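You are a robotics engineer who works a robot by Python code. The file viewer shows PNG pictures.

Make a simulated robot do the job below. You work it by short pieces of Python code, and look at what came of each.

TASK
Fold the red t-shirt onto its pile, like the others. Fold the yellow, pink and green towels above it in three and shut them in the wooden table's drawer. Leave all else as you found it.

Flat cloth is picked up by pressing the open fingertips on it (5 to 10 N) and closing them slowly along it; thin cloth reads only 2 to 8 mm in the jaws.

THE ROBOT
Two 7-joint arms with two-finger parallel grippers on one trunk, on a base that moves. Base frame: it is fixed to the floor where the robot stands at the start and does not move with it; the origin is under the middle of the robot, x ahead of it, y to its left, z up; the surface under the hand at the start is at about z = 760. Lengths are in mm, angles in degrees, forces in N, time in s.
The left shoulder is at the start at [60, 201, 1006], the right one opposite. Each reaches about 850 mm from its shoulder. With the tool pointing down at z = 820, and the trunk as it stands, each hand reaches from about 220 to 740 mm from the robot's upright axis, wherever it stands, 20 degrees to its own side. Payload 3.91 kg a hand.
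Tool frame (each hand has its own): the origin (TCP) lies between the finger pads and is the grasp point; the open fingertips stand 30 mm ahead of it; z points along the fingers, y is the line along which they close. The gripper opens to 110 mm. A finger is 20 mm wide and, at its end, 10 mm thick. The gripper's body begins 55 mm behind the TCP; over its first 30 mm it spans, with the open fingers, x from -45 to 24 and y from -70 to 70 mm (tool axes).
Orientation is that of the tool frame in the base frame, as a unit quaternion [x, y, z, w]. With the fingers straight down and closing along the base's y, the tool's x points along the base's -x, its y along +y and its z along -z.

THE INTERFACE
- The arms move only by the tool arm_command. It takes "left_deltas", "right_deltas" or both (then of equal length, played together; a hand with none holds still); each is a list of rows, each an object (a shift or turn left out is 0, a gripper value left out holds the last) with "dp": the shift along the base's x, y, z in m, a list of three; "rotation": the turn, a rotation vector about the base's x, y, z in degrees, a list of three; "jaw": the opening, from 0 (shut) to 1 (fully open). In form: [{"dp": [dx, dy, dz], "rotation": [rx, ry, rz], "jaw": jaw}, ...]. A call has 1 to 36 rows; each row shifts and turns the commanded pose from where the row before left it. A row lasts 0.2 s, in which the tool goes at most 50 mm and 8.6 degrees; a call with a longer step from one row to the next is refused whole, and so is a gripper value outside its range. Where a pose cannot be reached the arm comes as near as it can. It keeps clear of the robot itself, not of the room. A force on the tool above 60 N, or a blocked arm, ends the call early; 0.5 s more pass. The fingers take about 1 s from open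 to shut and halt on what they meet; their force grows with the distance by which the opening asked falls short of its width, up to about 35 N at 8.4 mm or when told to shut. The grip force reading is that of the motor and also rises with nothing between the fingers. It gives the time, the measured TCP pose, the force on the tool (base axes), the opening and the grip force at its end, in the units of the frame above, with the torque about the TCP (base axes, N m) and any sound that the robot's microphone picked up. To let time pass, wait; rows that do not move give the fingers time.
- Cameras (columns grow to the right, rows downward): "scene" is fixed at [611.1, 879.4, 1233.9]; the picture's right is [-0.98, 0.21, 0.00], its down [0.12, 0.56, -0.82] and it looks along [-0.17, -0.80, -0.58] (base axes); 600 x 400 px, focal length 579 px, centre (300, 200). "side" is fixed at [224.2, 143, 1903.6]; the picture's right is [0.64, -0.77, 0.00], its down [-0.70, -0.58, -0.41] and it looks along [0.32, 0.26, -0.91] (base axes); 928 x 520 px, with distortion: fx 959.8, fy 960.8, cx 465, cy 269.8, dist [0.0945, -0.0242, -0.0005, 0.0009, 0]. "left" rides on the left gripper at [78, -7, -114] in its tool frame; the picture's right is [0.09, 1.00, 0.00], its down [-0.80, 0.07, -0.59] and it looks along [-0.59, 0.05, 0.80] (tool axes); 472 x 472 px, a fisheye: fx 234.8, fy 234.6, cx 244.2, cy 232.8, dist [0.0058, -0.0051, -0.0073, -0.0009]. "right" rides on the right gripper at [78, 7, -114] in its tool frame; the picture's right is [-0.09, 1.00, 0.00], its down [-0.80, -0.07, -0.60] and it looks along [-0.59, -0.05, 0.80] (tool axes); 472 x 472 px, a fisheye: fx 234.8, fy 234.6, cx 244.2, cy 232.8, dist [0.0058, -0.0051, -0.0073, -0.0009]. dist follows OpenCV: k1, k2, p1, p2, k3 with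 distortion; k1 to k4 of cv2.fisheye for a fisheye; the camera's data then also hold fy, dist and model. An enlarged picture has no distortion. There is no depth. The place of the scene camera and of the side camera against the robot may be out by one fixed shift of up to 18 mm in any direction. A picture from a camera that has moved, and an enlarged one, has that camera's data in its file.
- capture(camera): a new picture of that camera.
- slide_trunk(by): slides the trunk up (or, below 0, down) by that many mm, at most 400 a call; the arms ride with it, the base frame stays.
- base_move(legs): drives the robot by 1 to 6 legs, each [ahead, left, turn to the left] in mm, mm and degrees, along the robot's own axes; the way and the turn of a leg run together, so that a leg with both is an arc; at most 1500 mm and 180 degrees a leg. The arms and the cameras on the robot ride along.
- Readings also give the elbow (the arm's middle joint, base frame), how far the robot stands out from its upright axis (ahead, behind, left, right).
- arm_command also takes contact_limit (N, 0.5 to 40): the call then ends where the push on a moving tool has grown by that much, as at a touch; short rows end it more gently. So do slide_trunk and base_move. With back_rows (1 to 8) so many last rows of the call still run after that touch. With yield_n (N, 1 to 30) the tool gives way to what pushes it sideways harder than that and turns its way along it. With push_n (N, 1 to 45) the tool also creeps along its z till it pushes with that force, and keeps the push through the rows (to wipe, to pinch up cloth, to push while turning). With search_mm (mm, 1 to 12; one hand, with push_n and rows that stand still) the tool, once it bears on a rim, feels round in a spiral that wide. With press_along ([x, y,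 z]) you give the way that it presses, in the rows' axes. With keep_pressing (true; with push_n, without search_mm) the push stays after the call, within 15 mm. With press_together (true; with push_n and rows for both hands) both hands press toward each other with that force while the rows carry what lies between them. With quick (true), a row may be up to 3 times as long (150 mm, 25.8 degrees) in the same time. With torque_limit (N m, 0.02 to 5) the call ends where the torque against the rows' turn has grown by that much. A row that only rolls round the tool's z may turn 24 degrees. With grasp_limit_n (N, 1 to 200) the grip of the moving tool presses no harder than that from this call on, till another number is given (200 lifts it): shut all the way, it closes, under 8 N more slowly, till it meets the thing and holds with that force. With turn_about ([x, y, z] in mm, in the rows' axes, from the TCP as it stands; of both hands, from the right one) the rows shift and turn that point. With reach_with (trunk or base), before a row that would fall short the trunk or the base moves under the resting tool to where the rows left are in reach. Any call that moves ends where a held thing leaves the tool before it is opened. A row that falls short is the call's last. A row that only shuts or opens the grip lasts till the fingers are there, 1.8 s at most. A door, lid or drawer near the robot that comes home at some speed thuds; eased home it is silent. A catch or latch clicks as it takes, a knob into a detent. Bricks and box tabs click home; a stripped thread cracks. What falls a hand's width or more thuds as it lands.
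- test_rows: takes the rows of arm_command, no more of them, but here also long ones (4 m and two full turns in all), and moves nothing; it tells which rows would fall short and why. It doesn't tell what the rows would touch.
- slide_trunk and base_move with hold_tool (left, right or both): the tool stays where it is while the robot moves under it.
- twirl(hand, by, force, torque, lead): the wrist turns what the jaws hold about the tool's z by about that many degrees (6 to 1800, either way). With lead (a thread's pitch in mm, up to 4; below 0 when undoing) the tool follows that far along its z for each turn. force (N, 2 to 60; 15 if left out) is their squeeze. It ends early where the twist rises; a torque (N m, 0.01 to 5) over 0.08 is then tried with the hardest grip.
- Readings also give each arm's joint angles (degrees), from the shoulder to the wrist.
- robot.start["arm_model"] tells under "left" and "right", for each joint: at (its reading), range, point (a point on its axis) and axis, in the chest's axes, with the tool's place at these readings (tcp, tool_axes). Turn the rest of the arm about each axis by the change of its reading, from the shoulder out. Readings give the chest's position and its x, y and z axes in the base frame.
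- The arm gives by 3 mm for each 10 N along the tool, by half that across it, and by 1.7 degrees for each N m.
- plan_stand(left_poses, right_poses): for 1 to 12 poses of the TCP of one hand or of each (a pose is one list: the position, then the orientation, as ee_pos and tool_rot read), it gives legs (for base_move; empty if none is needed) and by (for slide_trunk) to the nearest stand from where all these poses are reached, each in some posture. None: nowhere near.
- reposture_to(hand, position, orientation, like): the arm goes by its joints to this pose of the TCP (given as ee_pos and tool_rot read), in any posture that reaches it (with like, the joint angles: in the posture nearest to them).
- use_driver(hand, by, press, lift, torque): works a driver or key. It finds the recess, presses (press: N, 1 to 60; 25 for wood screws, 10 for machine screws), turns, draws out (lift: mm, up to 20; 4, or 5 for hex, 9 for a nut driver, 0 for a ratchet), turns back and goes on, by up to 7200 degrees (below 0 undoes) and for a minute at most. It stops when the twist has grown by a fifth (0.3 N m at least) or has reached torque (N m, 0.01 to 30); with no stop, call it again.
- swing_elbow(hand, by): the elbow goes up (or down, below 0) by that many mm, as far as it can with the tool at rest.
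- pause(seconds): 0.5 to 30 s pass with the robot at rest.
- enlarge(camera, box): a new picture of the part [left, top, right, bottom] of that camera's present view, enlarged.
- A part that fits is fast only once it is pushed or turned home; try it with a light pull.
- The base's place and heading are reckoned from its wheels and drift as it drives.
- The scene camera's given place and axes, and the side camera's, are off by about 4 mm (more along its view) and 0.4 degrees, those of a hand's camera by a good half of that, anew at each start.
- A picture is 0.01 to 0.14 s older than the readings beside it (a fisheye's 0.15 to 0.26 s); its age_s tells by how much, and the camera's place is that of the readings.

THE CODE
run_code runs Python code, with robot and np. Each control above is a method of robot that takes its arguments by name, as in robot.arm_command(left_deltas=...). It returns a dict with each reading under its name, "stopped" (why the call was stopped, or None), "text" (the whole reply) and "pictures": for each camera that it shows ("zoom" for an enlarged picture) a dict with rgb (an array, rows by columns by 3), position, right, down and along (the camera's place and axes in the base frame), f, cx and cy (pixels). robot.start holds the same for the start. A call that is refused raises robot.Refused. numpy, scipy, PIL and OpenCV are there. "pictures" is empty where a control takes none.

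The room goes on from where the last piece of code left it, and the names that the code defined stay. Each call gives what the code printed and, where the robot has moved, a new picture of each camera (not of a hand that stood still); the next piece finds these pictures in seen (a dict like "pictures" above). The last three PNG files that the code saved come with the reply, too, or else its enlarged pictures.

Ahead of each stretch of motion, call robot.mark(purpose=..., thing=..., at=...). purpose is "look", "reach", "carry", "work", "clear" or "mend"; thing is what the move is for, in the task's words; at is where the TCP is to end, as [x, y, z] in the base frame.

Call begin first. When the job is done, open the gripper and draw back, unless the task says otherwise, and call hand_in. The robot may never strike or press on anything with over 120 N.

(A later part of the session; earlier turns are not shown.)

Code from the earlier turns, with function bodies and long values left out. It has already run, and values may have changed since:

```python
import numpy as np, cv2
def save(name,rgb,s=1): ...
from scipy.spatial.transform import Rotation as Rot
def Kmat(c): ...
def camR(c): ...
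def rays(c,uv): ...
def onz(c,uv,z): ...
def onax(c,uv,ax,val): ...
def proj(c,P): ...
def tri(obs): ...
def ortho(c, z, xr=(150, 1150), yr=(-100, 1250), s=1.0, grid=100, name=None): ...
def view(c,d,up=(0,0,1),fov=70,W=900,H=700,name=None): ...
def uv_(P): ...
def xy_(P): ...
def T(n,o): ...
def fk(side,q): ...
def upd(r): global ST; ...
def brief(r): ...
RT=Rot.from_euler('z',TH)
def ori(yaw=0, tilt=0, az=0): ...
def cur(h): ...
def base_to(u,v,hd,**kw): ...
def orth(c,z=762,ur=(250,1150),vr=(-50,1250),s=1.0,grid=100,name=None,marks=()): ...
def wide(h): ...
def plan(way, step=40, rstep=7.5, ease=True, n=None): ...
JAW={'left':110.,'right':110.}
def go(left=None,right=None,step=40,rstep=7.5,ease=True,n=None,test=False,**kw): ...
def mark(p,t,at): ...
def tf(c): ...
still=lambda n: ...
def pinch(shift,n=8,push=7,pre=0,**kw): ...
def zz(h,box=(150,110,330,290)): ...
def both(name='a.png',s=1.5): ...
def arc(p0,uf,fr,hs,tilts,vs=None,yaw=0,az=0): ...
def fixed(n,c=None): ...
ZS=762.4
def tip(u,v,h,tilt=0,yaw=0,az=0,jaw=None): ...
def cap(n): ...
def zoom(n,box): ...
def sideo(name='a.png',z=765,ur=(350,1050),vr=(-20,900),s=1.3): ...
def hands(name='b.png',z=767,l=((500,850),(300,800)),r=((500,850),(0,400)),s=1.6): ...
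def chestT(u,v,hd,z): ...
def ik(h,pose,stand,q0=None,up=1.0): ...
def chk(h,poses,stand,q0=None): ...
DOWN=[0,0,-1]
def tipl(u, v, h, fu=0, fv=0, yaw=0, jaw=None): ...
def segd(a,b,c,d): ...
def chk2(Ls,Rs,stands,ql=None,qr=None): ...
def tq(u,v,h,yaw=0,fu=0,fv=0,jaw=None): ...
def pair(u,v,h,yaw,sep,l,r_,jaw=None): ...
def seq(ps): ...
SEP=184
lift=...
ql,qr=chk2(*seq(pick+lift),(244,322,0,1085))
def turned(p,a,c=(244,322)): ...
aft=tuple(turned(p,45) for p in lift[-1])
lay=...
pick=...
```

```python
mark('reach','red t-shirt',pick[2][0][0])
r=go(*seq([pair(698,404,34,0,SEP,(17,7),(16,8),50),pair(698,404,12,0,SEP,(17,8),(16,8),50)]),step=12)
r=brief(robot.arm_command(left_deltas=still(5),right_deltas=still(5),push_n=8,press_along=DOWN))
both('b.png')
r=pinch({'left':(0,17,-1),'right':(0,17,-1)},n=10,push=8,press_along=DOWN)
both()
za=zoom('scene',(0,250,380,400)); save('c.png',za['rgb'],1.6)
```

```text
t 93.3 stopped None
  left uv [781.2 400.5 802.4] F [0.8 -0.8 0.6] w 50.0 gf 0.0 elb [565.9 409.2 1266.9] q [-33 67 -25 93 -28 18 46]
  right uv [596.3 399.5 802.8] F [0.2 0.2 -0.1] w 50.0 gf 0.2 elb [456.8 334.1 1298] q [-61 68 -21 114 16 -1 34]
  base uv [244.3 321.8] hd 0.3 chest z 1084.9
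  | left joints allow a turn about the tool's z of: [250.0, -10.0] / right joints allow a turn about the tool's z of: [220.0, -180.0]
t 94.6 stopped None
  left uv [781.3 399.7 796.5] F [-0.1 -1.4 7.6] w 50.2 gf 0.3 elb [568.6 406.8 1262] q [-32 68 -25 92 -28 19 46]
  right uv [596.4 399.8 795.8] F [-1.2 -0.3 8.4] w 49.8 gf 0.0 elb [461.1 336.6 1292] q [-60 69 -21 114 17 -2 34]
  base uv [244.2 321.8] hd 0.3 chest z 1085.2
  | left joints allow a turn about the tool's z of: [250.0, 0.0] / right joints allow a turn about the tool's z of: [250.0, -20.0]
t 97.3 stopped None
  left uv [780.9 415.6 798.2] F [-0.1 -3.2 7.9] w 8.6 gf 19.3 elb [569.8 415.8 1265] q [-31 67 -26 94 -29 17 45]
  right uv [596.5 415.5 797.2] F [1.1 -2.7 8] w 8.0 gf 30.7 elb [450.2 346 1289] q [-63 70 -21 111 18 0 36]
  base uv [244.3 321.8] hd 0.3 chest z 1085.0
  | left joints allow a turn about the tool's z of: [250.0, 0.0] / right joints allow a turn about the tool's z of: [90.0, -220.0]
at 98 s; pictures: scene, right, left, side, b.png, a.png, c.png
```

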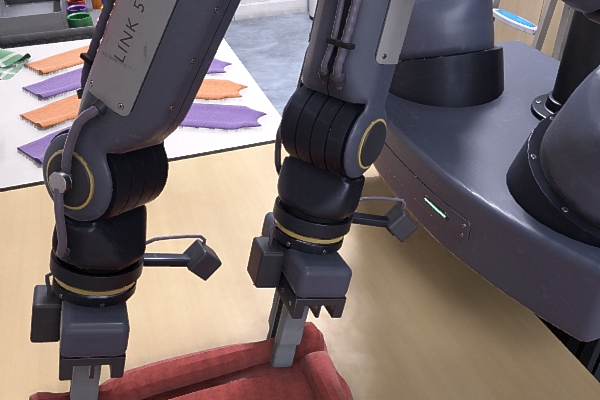

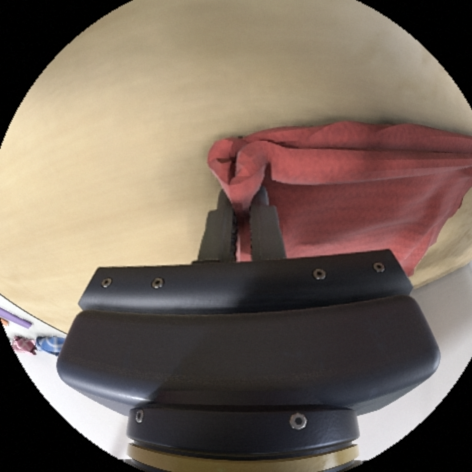

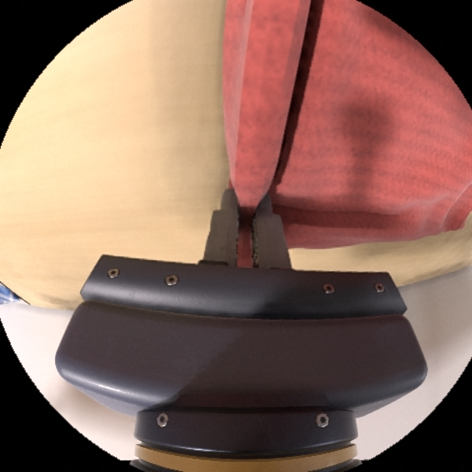

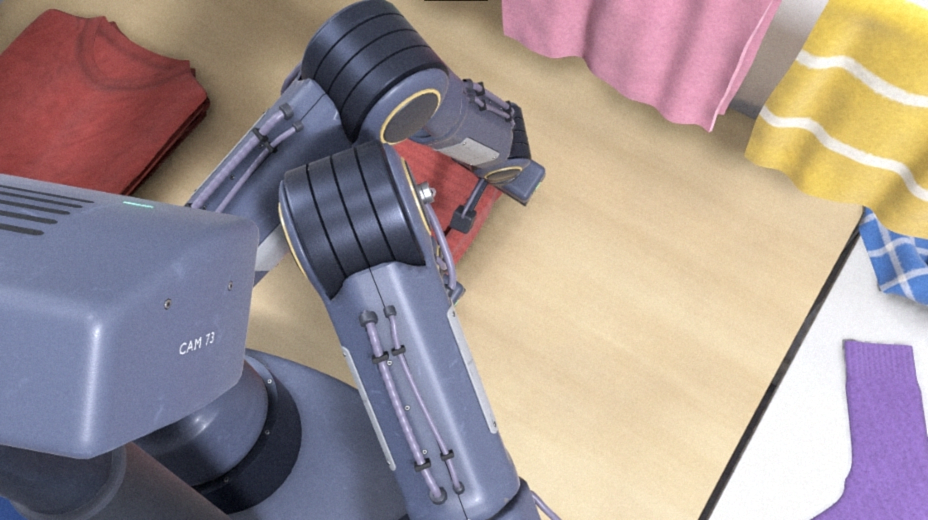

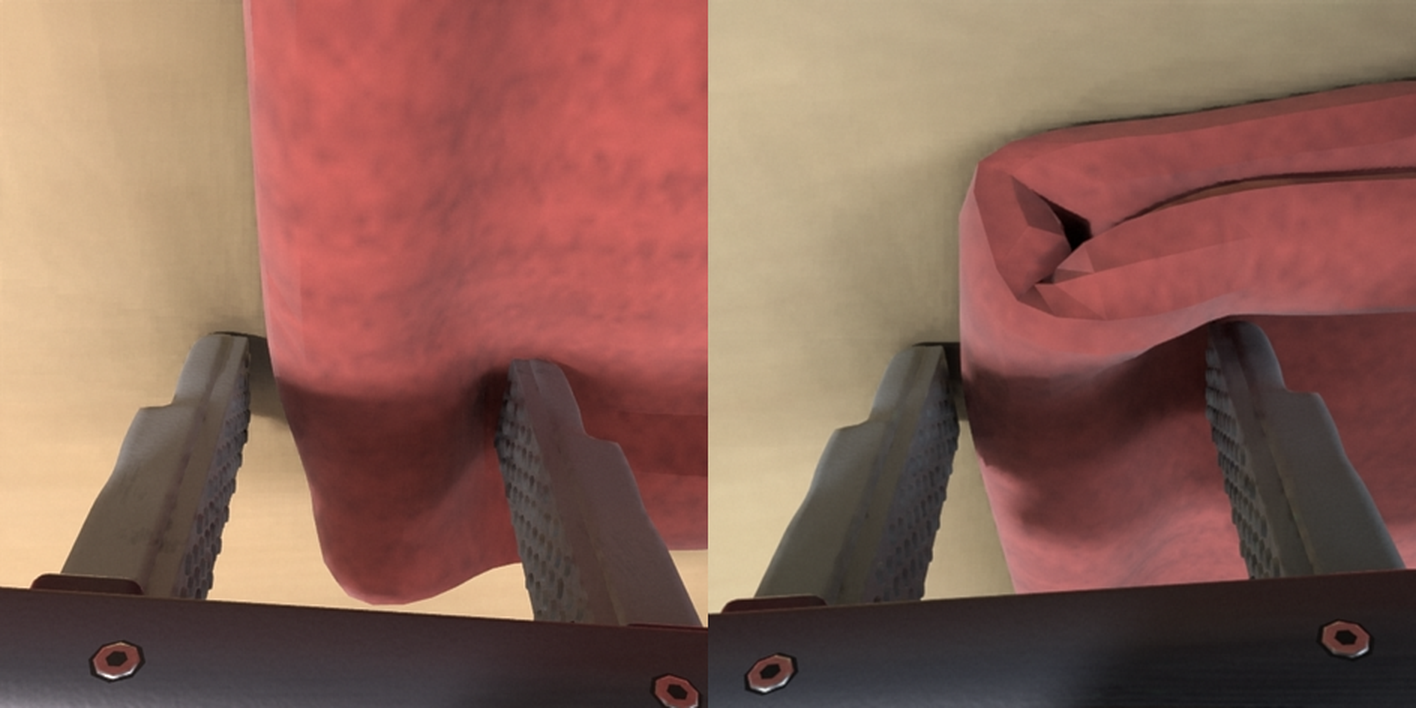

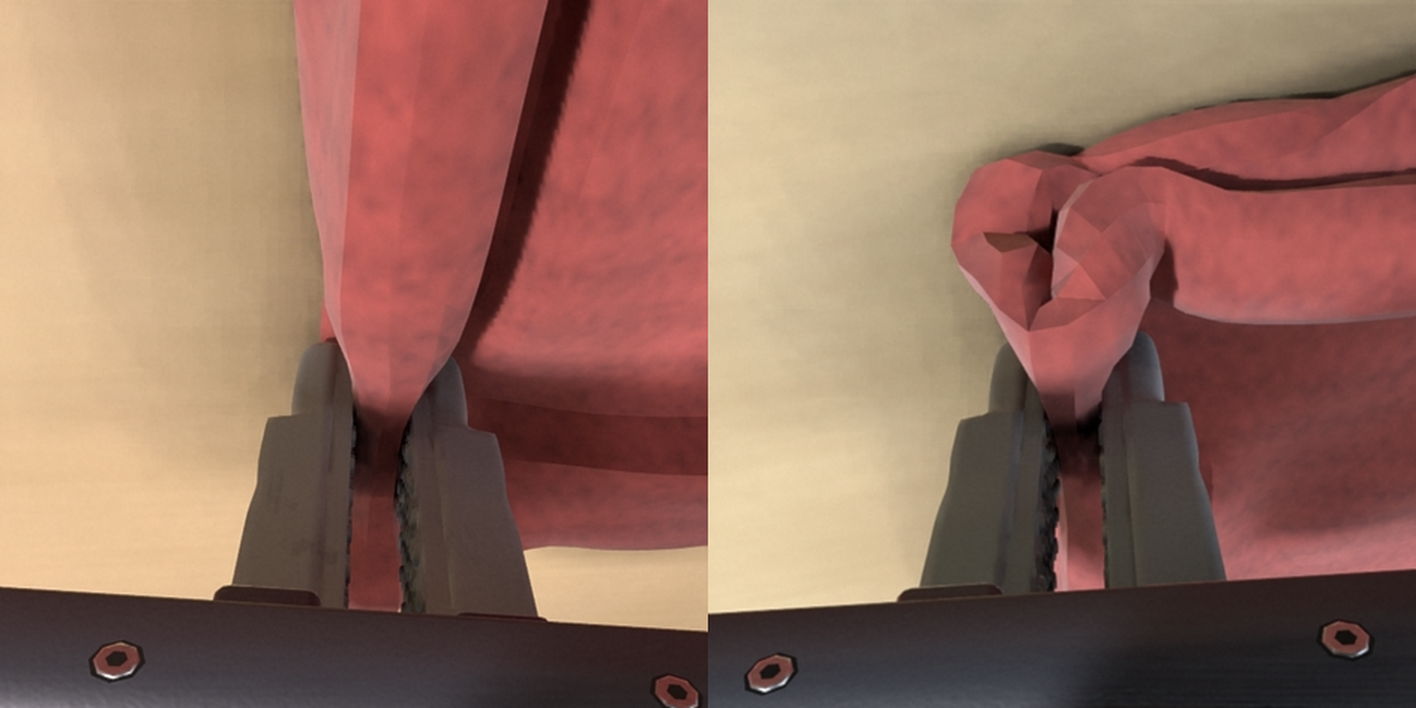

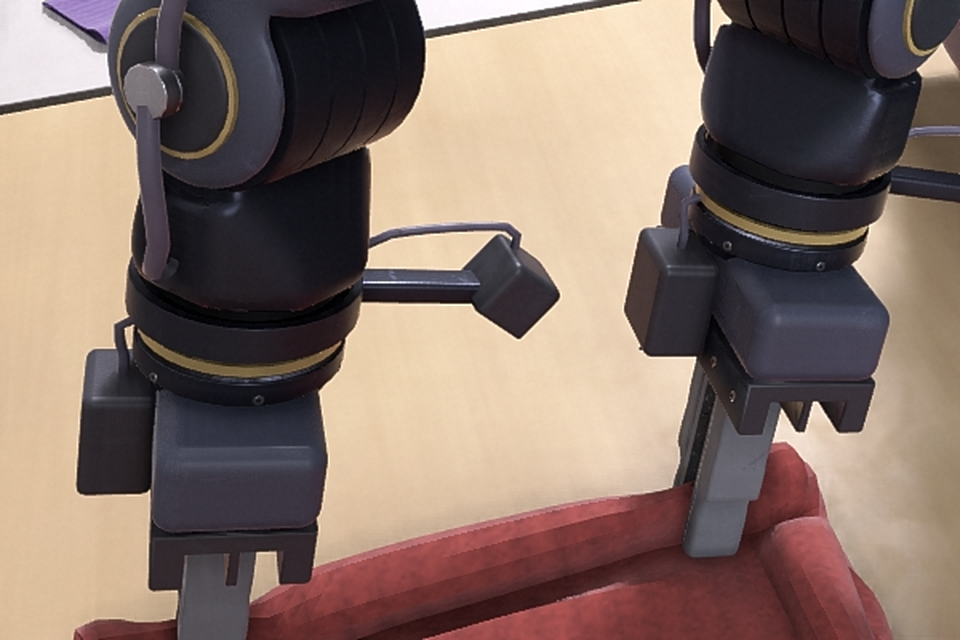

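```python
lift=[pair(696,445,40,0,SEP,(18,2),(16,8)),pair(685,520,135,4,SEP,(24,-10),(16,8)),pair(655,555,270,10,SEP,(30,-25),(18,5)),pair(640,525,385,15,SEP,(32,-35),(20,0))]
go(*seq(lift),step=28,test=True)
mark('carry','red t-shirt',lift[-1][0][0])
r=go(*seq(lift),step=28)
wl5=wide('left'); wr5=wide('right'); save('b.png',np.hstack([wl5['rgb'],wr5['rgb']]),1.7)
```

```text
17 rows: every row is in reach
t 102.1 stopped None
  left uv [710.2 561.7 1164.5] F [0.5 -0.8 -0.1] w 7.8 gf 16.5 elb [283.1 622.8 1407] q [36 -5 29 111 18 35 0]
  right uv [541 499.6 1172.9] F [1 0.4 -0.8] w 7.6 gf 29.8 elb [285.2 234.6 1403] q [-95 40 -42 83 2 68 41]
  base uv [244.3 321.8] hd 0.3 chest z 1085.2
  | left joints allow a turn about the tool's z of: [170.0, -200.0] / right joints allow a turn about the tool's z of: [30.0, -240.0]
at 102 s; pictures: scene, right, left, side, b.png
```

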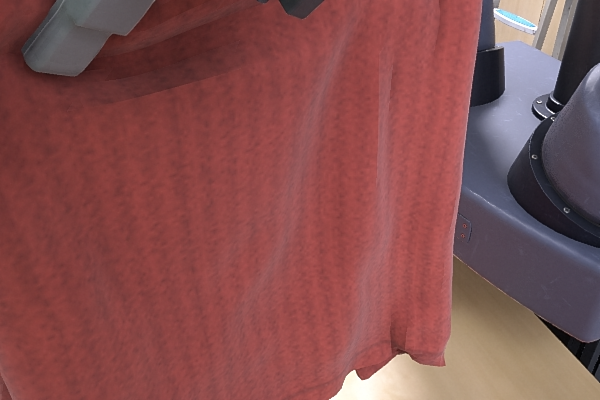

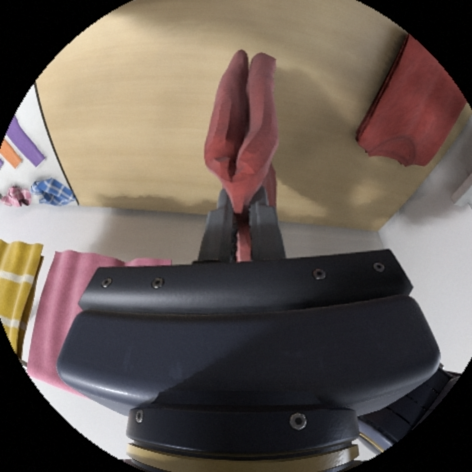

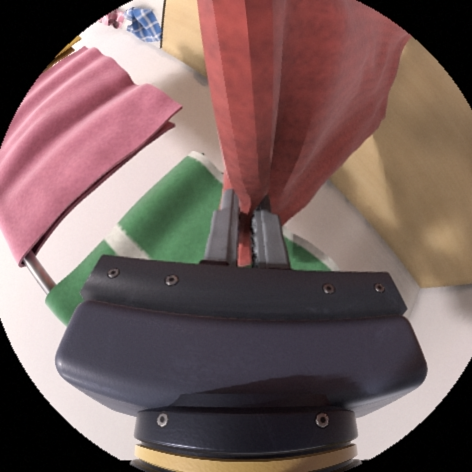

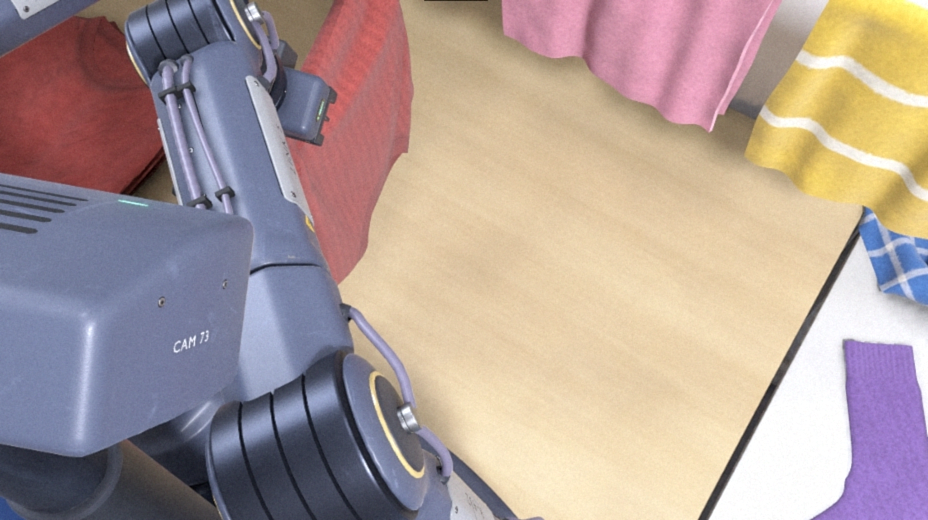

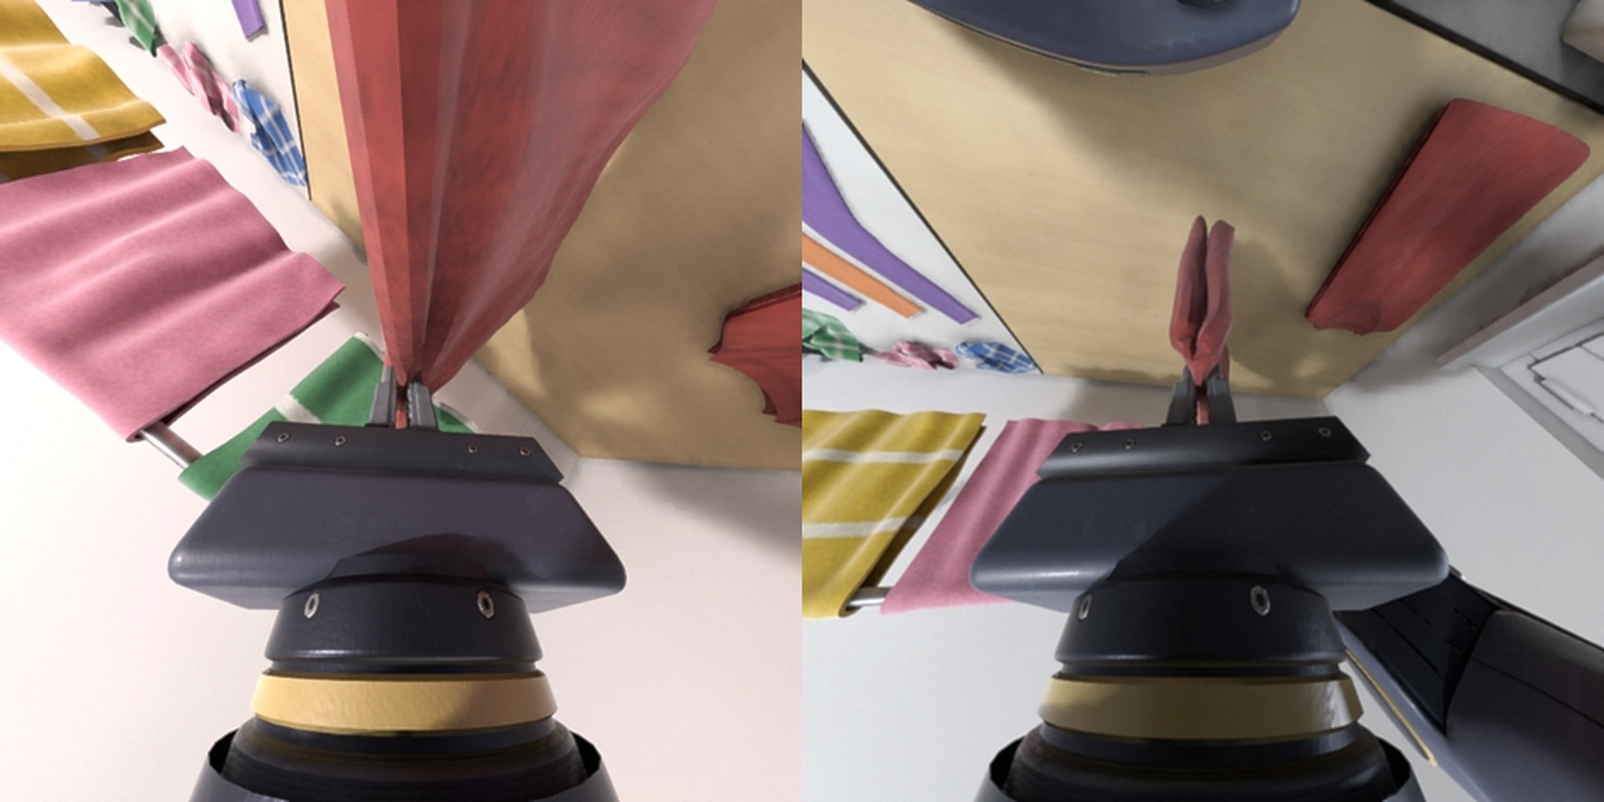

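```python
tl1=seen['left']; tr1=seen['right']
zl=zoom('left',(0,30,320,350)); zr=zoom('right',(0,200,200,400))
save('a.png',zl['rgb'],2); save('b.png',zr['rgb'],2)
print('rail L',onax(tf(wl5),np.array([(160,441),(140,432),(128,440),(180,480)])/1.7,0,796))
print('rail R',onax(tf(wr5),np.array([(868,597),(884,611),(840,615),(985,413),(1003,421)])/1.7-[472,0],0,796))
A=rays(tf(wl5),np.array([(145,432),(190,462)])/1.7); n1=np.cross(*A); B=rays(tf(wr5),np.array([(853,598),(884,596)])/1.7-[472,0])
pl=tf(wl5)['position']; pr=tf(wr5)['position']; a=A.mean(0); b=B.mean(0)
M=np.array([[a[0],-b[0]],[a[2],-b[2]]]); t=np.linalg.solve(M,(pr-pl)[[0,2]]); print('rail',pl+t[0]*a,pr+t[1]*b)
```

```text
rail L [[796 435.5 1311.4]
 [796 419.6 1314.9]
 [796 419.2 1323.8]
 [796 471.3 1324]]
rail R [[796 150.8 1311.6]
 [796 174.8 1324.3]
 [796 136.6 1324.6]
 [796 136.9 1069.6]
 [796 172.8 1083.9]]
rail [796.6 444.1 1311.8] [796.6 151.1 1311.8]
at 105 s; pictures: a.png, b.png
```

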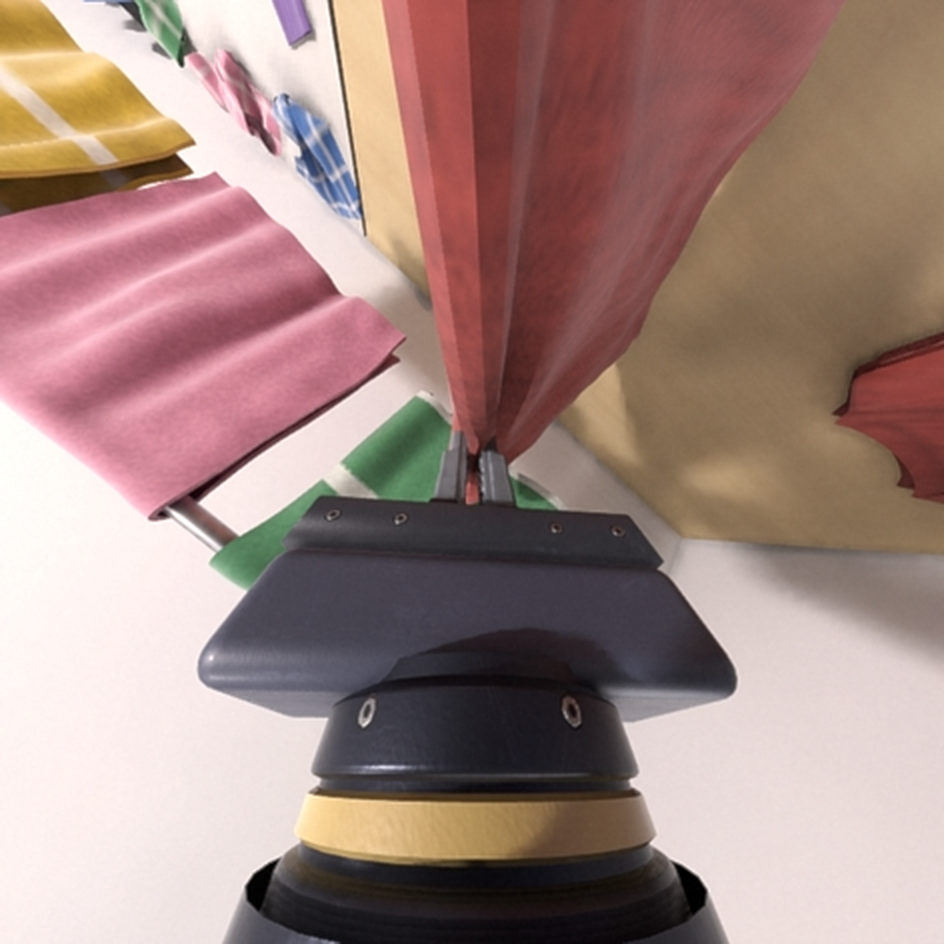

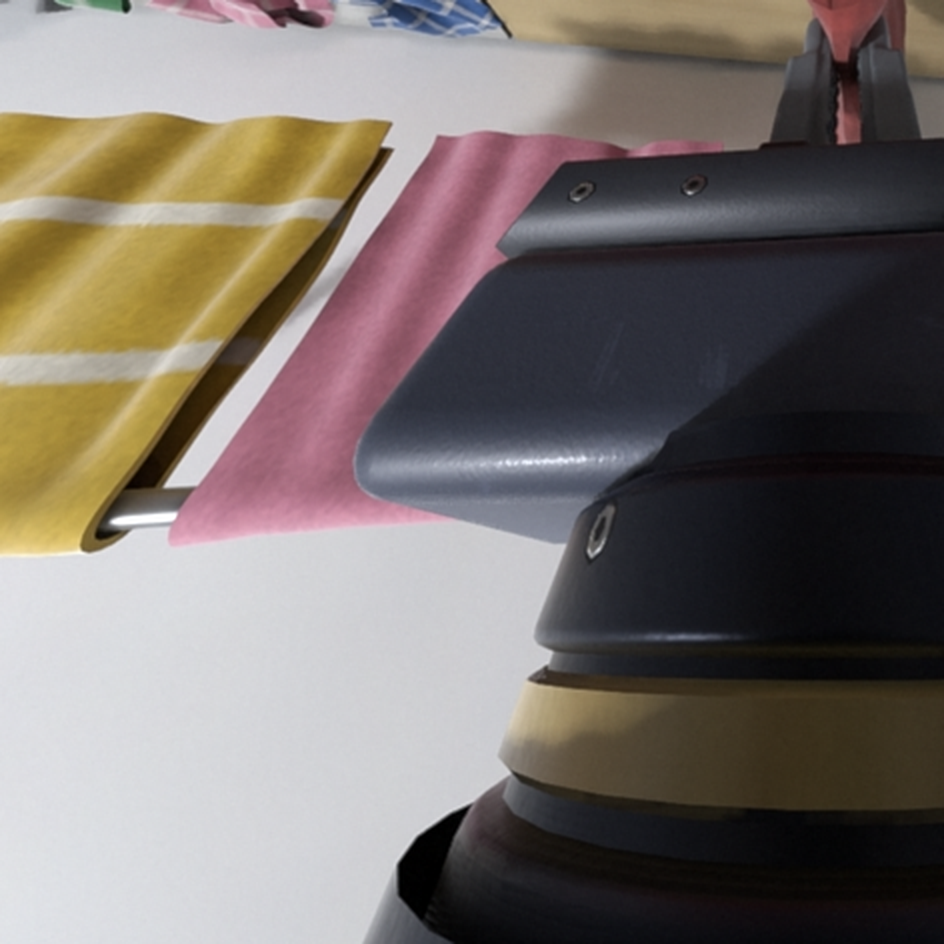

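```python
mark('carry','red t-shirt',(409,815,1168))
r=base_to(244,320,45)
wl6=wide('left'); wr6=wide('right'); save('b.png',np.hstack([wl6['rgb'],wr6['rgb']]),1.7)
orth(cap('right'),z=793,ur=(200,850),vr=(600,1250),s=1.5,grid=50,name='a.png');
```

```text
leg [-1 -1.5 44.7]
t 107.8 stopped None
  left uv [410.1 816.5 1164.7] F [1 -0.3 0] w 7.6 gf 16.2 elb [61 562.8 1407] q [36 -5 29 111 19 35 0]
  right uv [332.5 654 1172.8] F [0.3 0.8 -1.1] w 7.6 gf 28.9 elb [333.9 285.9 1403] q [-95 40 -42 83 2 68 41]
  base uv [245.8 320.4] hd 44.3 chest z 1085.2
at 109 s; pictures: scene, right, left, side, b.png, a.png
```

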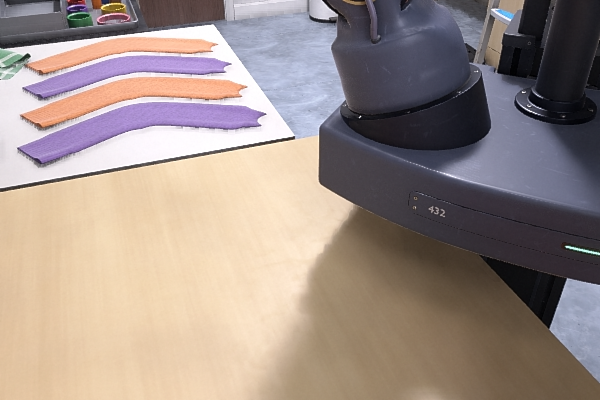

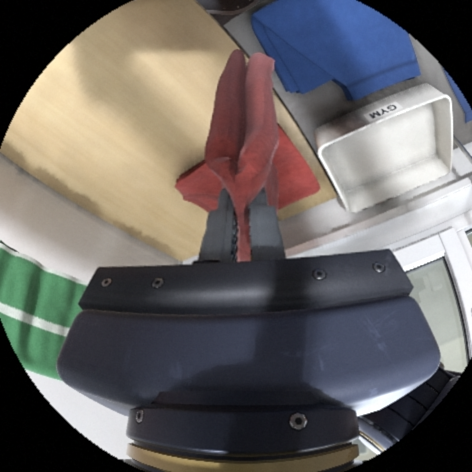

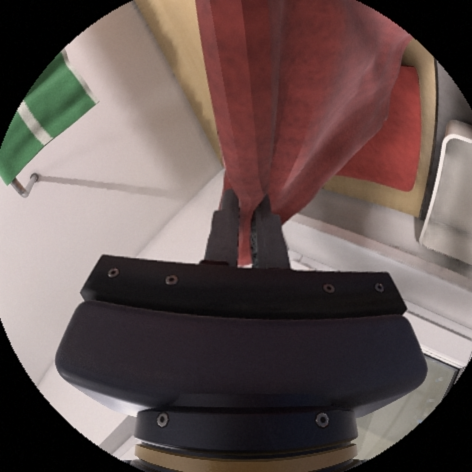

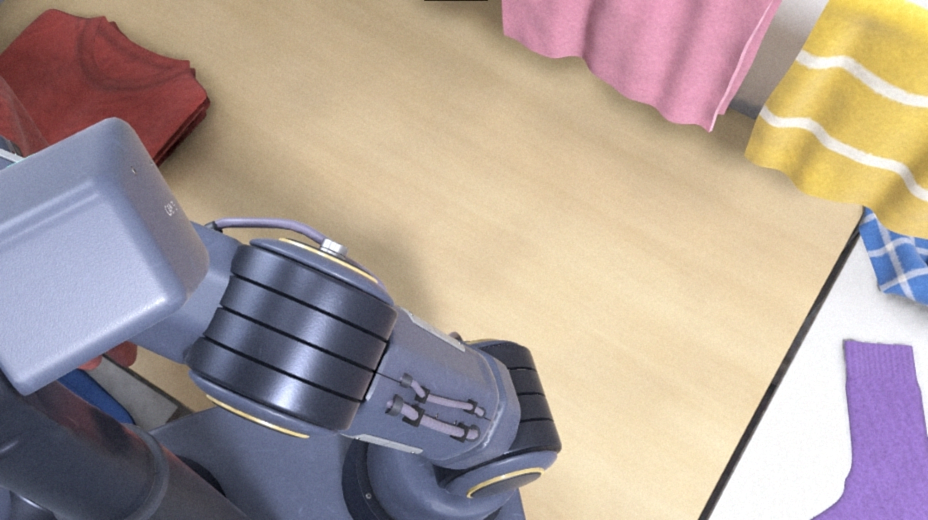

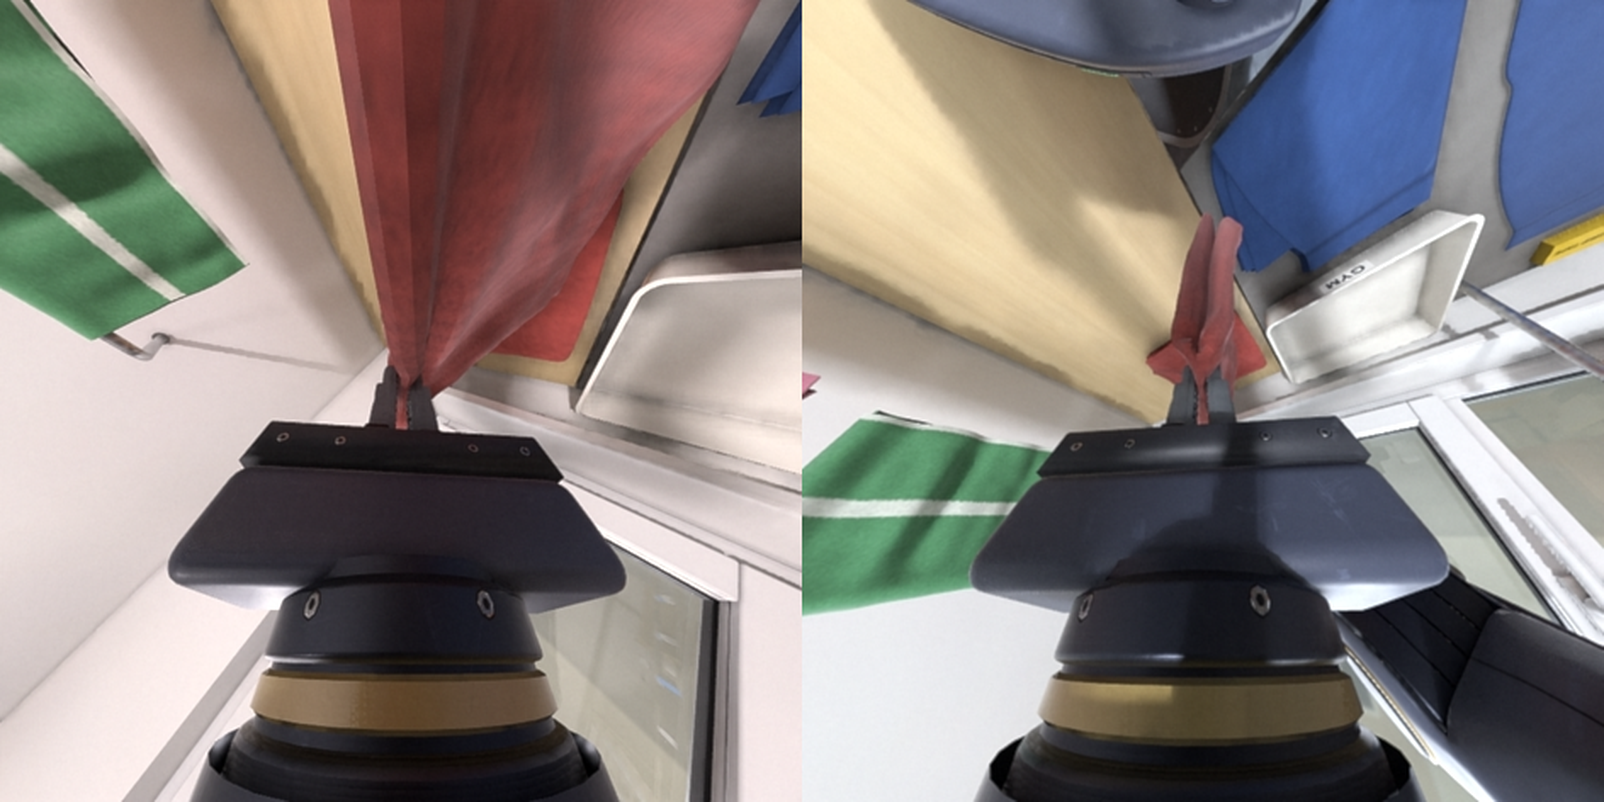

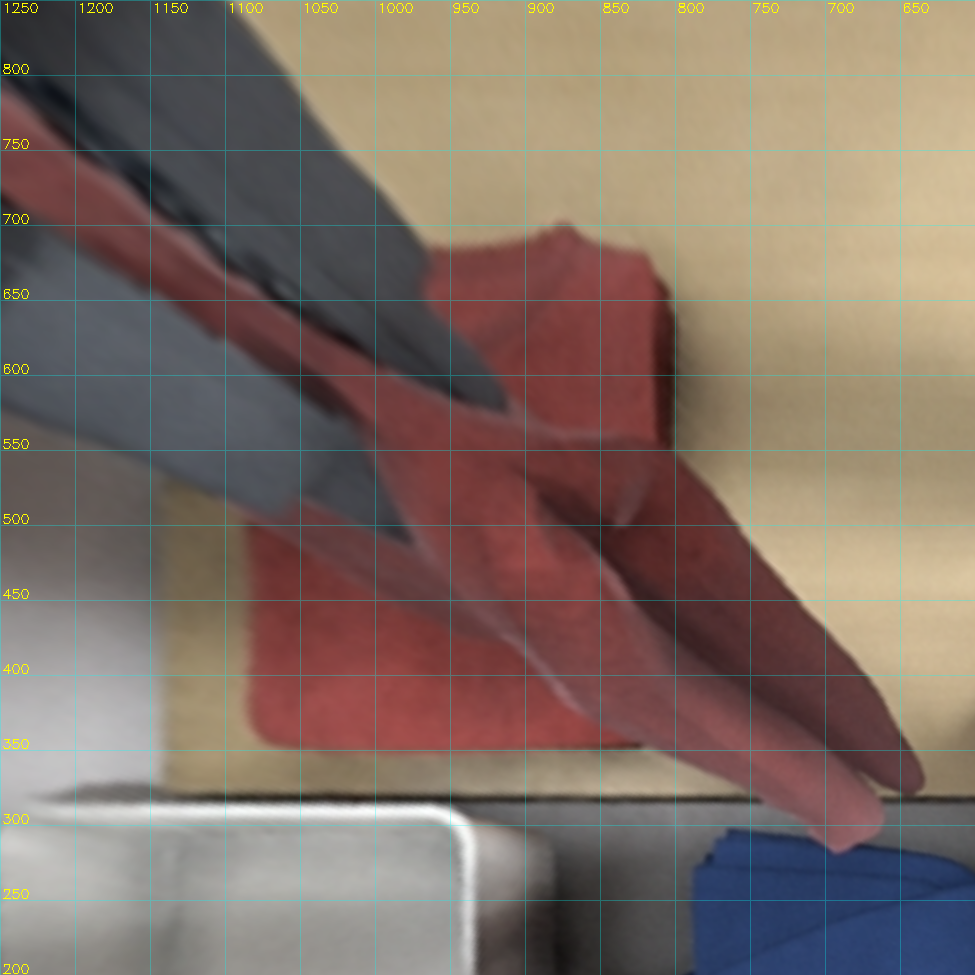

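```python
c=tf(wr6); D=rays(c,np.array([(1465,285),(1604,372)])/1.7-[472,0]); print(c['position'],D*100,np.degrees(np.arctan2(D[:,1],D[:,0])))
for vv in(1000,1100,1150,1190): print(onax(c,np.array([(1465,285),(1604,372)])/1.7-[472,0],1,vv))
T('bin corner',[(wl6,(642/1.7,286/1.7)),(wr6,((1270-802)/1.7,326/1.7))])
T('bin far corner',[(wl6,(578/1.7,410/1.7)),(wr6,((1292-802)/1.7,381/1.7))])
zr=zoom('right',(330,60,472,260)); save('a.png',zr['rgb'],2)
lay=[pair(580,860,385,76,SEP,(32,-48),(26,-20)),pair(722,950,372,91,SEP,(34,-58),(32,-38))]
lay2=[pair(712,950,345,91,SEP,(34,-58),(32,-38)),pair(545,950,195,91,SEP,(28,-45),(28,-25)),pair(385,950,45,91,SEP,(22,-30),(25,-15))]
go(*seq(lay+lay2),step=40,test=True)
```

```text
[268.1 562.2 1253.9] [[-47.6 67.3 -56.7]
 [-55.4 78.8 -26.7]] [125.3 125.1]
[[-41.4 1000 884.8]
 [-39.7 1000 1105.8]]
[[-112.1 1100 800.5]
 [-110.1 1100 1071.9]]
[[-147.5 1150 758.4]
 [-145.2 1150 1055]]
[[-175.7 1190 724.7]
 [-173.4 1190 1041.5]]
bin corner xy [178.7 948.6 814.9] uv [294.6 919.2 814.9] [2.3, 2.3]
bin far corner xy [153.4 1182.4 850.9] uv [298.4 1154.4 850.9] [6.4, 6.4]
25 rows: every row is in reach
at 112 s; pictures: scene, side, a.png
```

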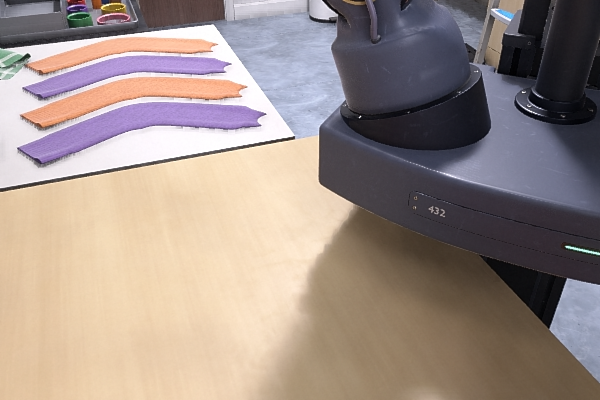

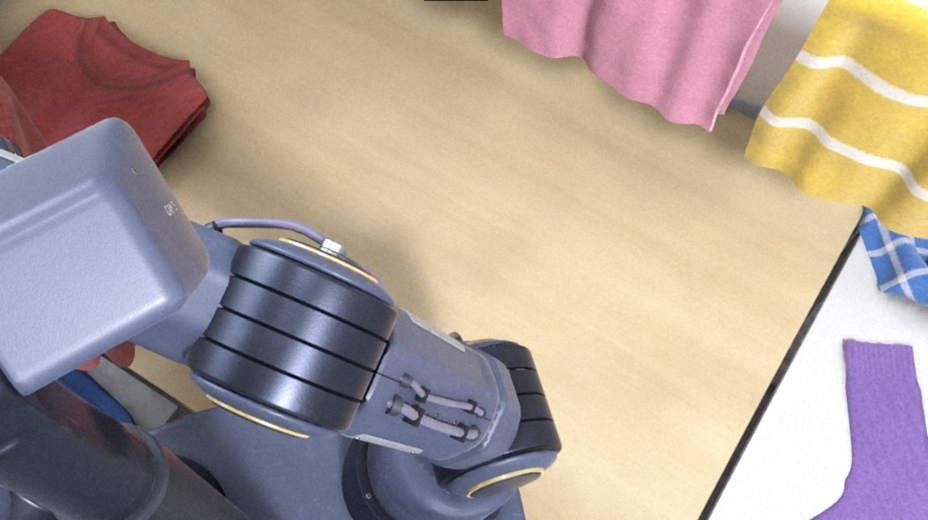

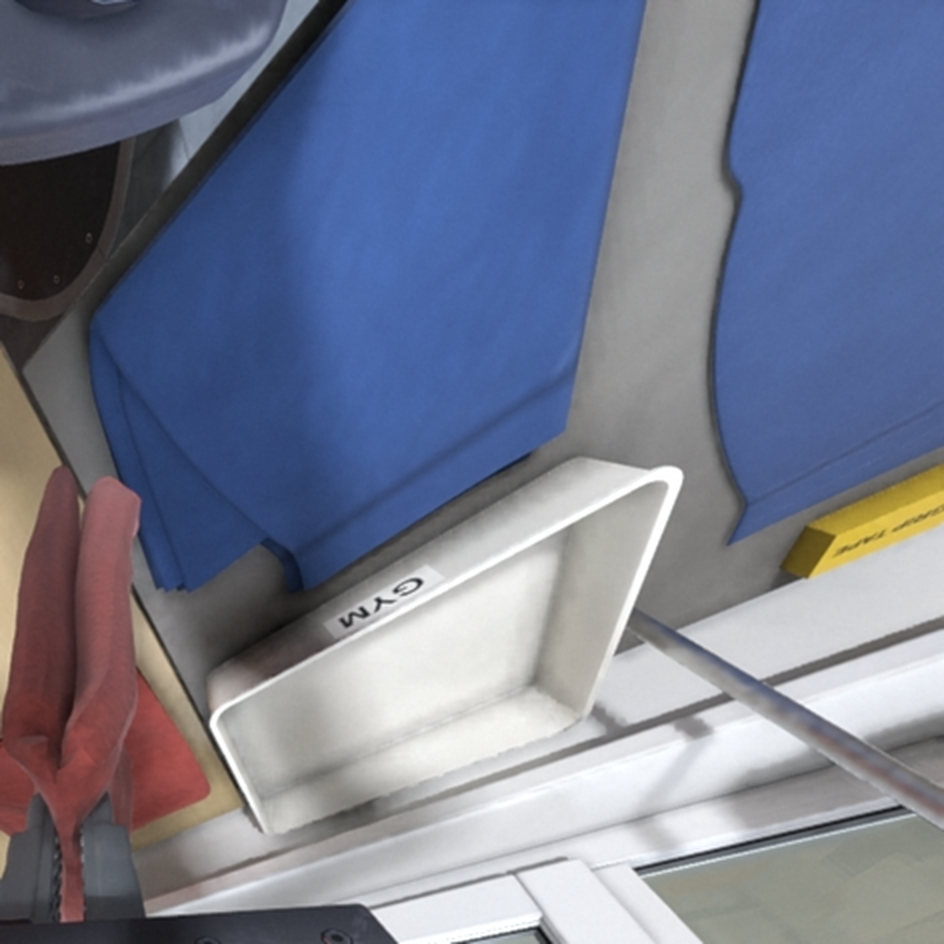

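```python
lay=[pair(580,860,385,76,SEP,(32,-48),(26,-20)),pair(718,953,372,91,SEP,(34,-56),(32,-38))]
mark('carry','red t-shirt',lay[-1][0][0])
r=go(*seq(lay),step=28)
zs=zoom('side',(0,0,330,185)); save('a.png',zs['rgb'],1.4)
wl7=wide('left'); wr7=wide('right'); save('b.png',np.hstack([wl7['rgb'],wr7['rgb']]),1.7)
```

```text
t 116.6 stopped None
  left uv [696.4 1027.1 1147.5] F [2 -0.8 -0.3] w 7.6 gf 16.0 elb [315.6 713.5 1293] q [-9 52 -9 48 -16 18 73]
  right uv [704.2 844.6 1154.7] F [-0.1 1.3 -1.1] w 7.2 gf 28.1 elb [477.7 445.4 1329] q [-47 57 -33 54 -15 40 -22]
  base uv [245.9 320.4] hd 44.2 chest z 1084.8
  | left joints allow a turn about the tool's z of: [270.0, -140.0] / right joints allow a turn about the tool's z of: [220.0, -160.0]
at 117 s; pictures: scene, right, left, side, a.png, b.png
```

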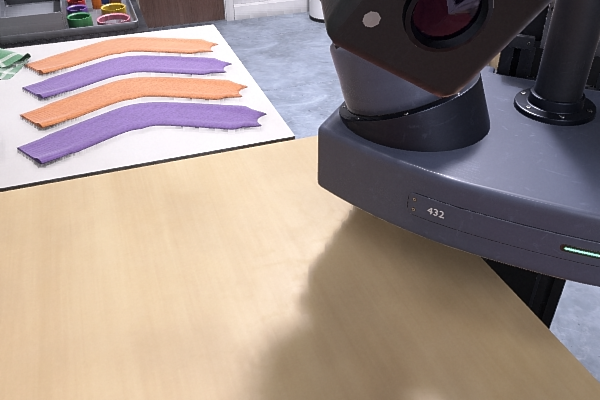

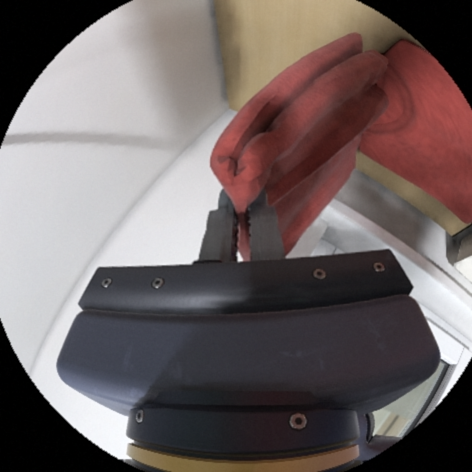

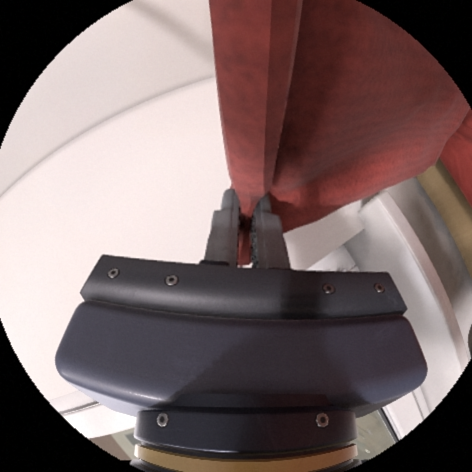

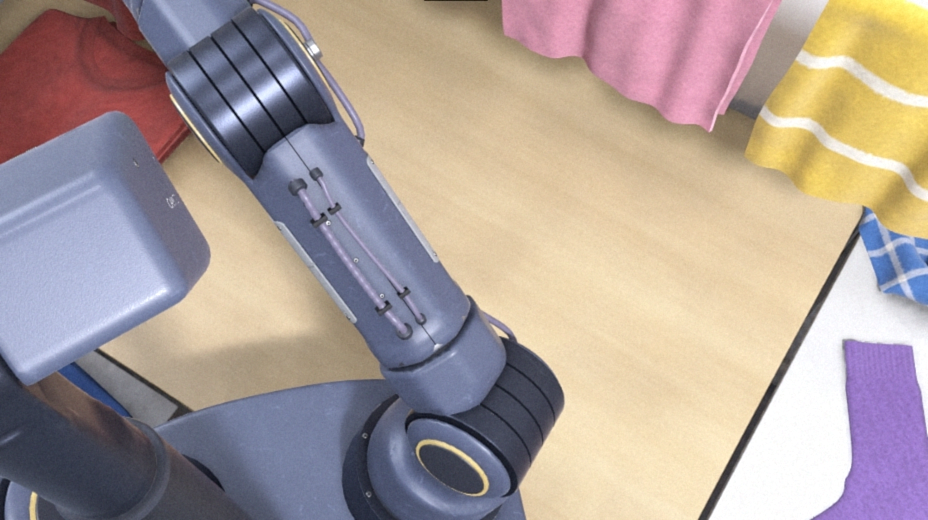

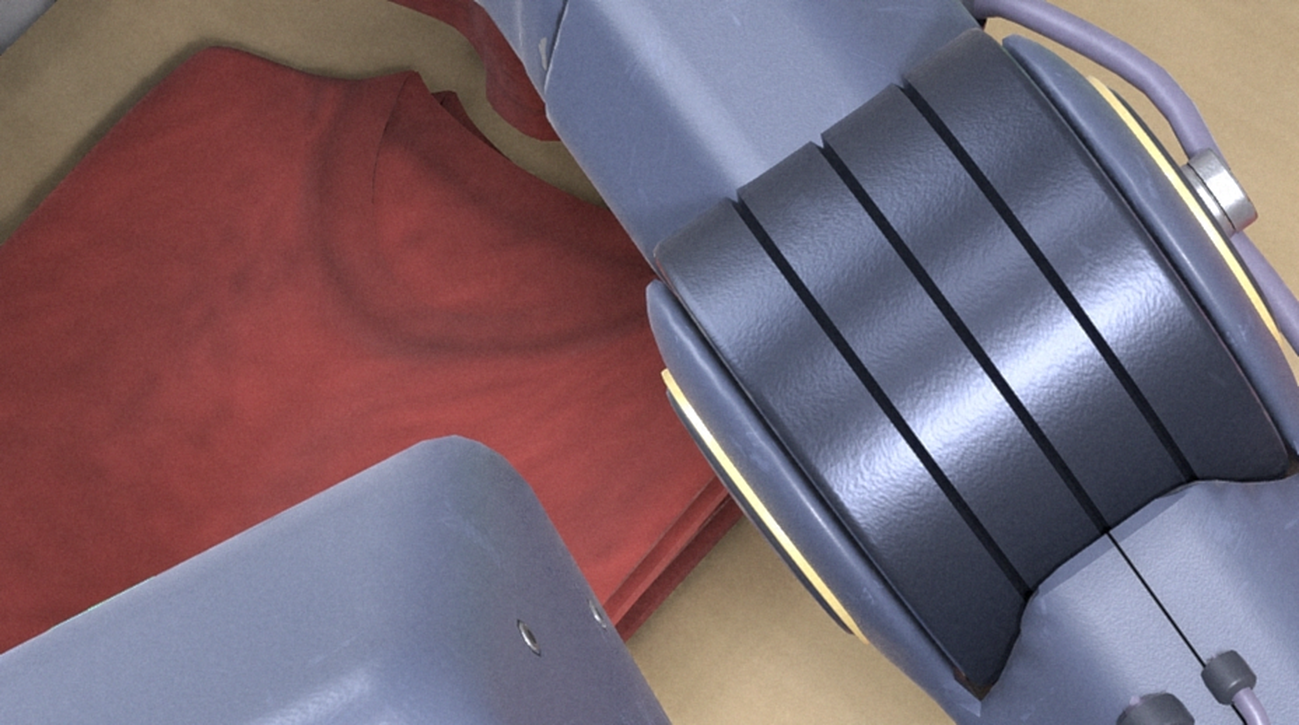

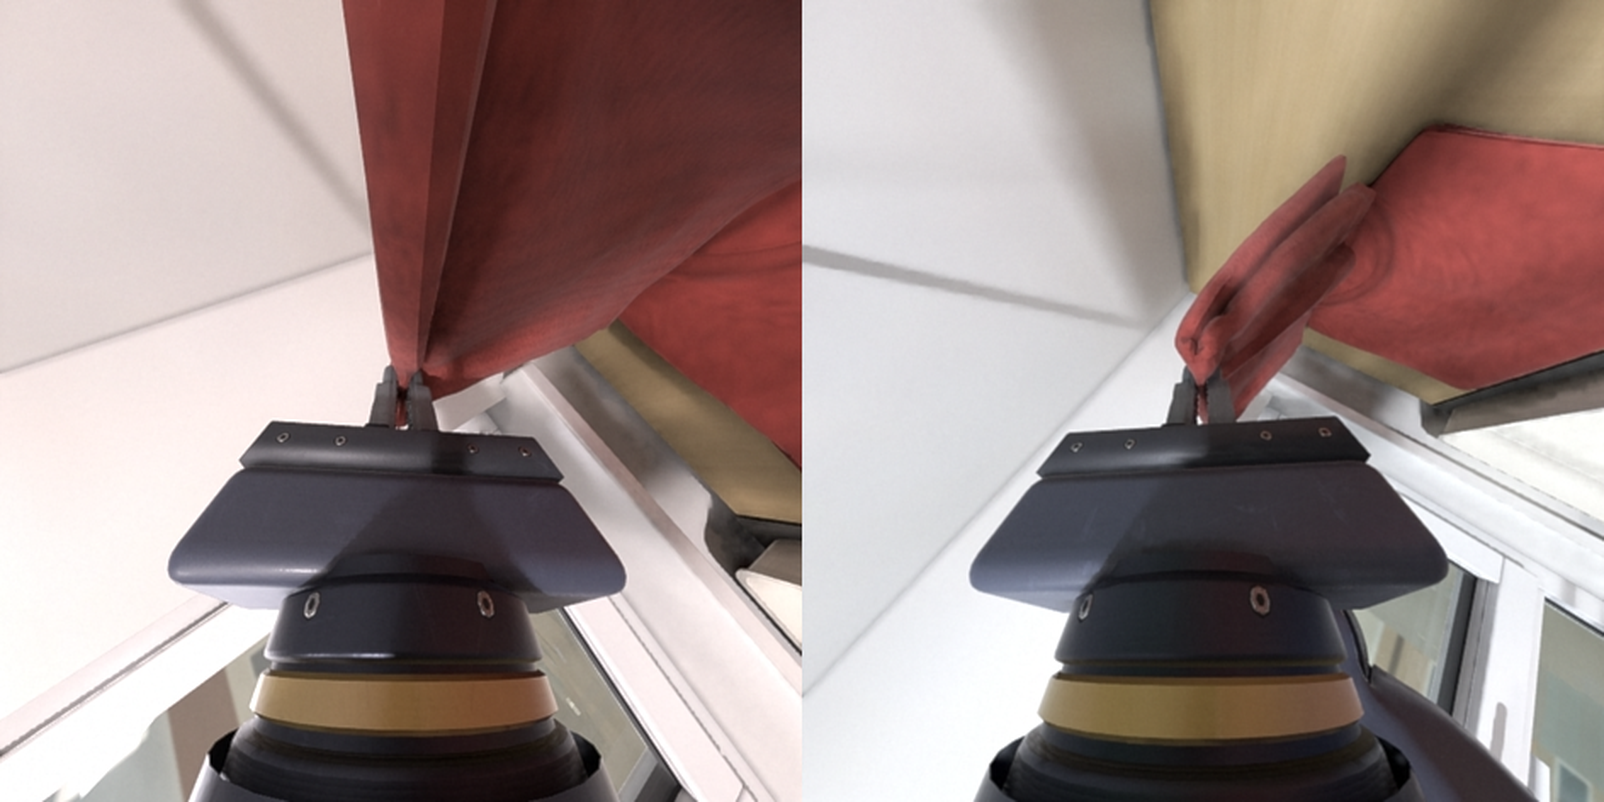

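```python
print(onz(tf(wr7),np.array([(1343,157),(1367,187)])/1.7-[472,0],845))
lay2=[pair(698,953,345,91,SEP,(34,-54),(32,-36)),pair(598,953,255,91,SEP,(30,-44),(29,-28)),pair(482,953,138,91,SEP,(25,-26),(26,-16)),pair(397,953,52,91,SEP,(20,-12),(22,-8))]
go(*seq(lay2),step=24,test=True)
mark('carry','red t-shirt',lay2[-1][0][0])
r=go(*seq(lay2),step=24)
sideo(ur=(300,850),vr=(700,1200),s=2,z=805)
hands(l=((280,780),(760,1180)),r=((280,780),(700,1120)),z=805,s=1.6)
```

```text
[[732 824.6 845]
 [694.3 841.6 845]]
20 rows: every row is in reach
t 122.2 stopped None
  left uv [390.2 1035.2 843.5] F [3.2 0.1 2.8] w 7.8 gf 16.5 elb [217.2 789.2 1256] q [19 51 -5 79 -30 22 49]
  right uv [395.3 850.9 843.9] F [2.7 1.1 4.2] w 7.6 gf 28.4 elb [364.1 520 1220] q [-61 84 -22 61 0 31 6]
  base uv [245.9 320.4] hd 44.2 chest z 1084.7
  | left joints allow a turn about the tool's z of: [240.0, -180.0] / right joints allow a turn about the tool's z of: [190.0, -210.0]
at 123 s; pictures: scene, right, left, side, a.png, b.png
```

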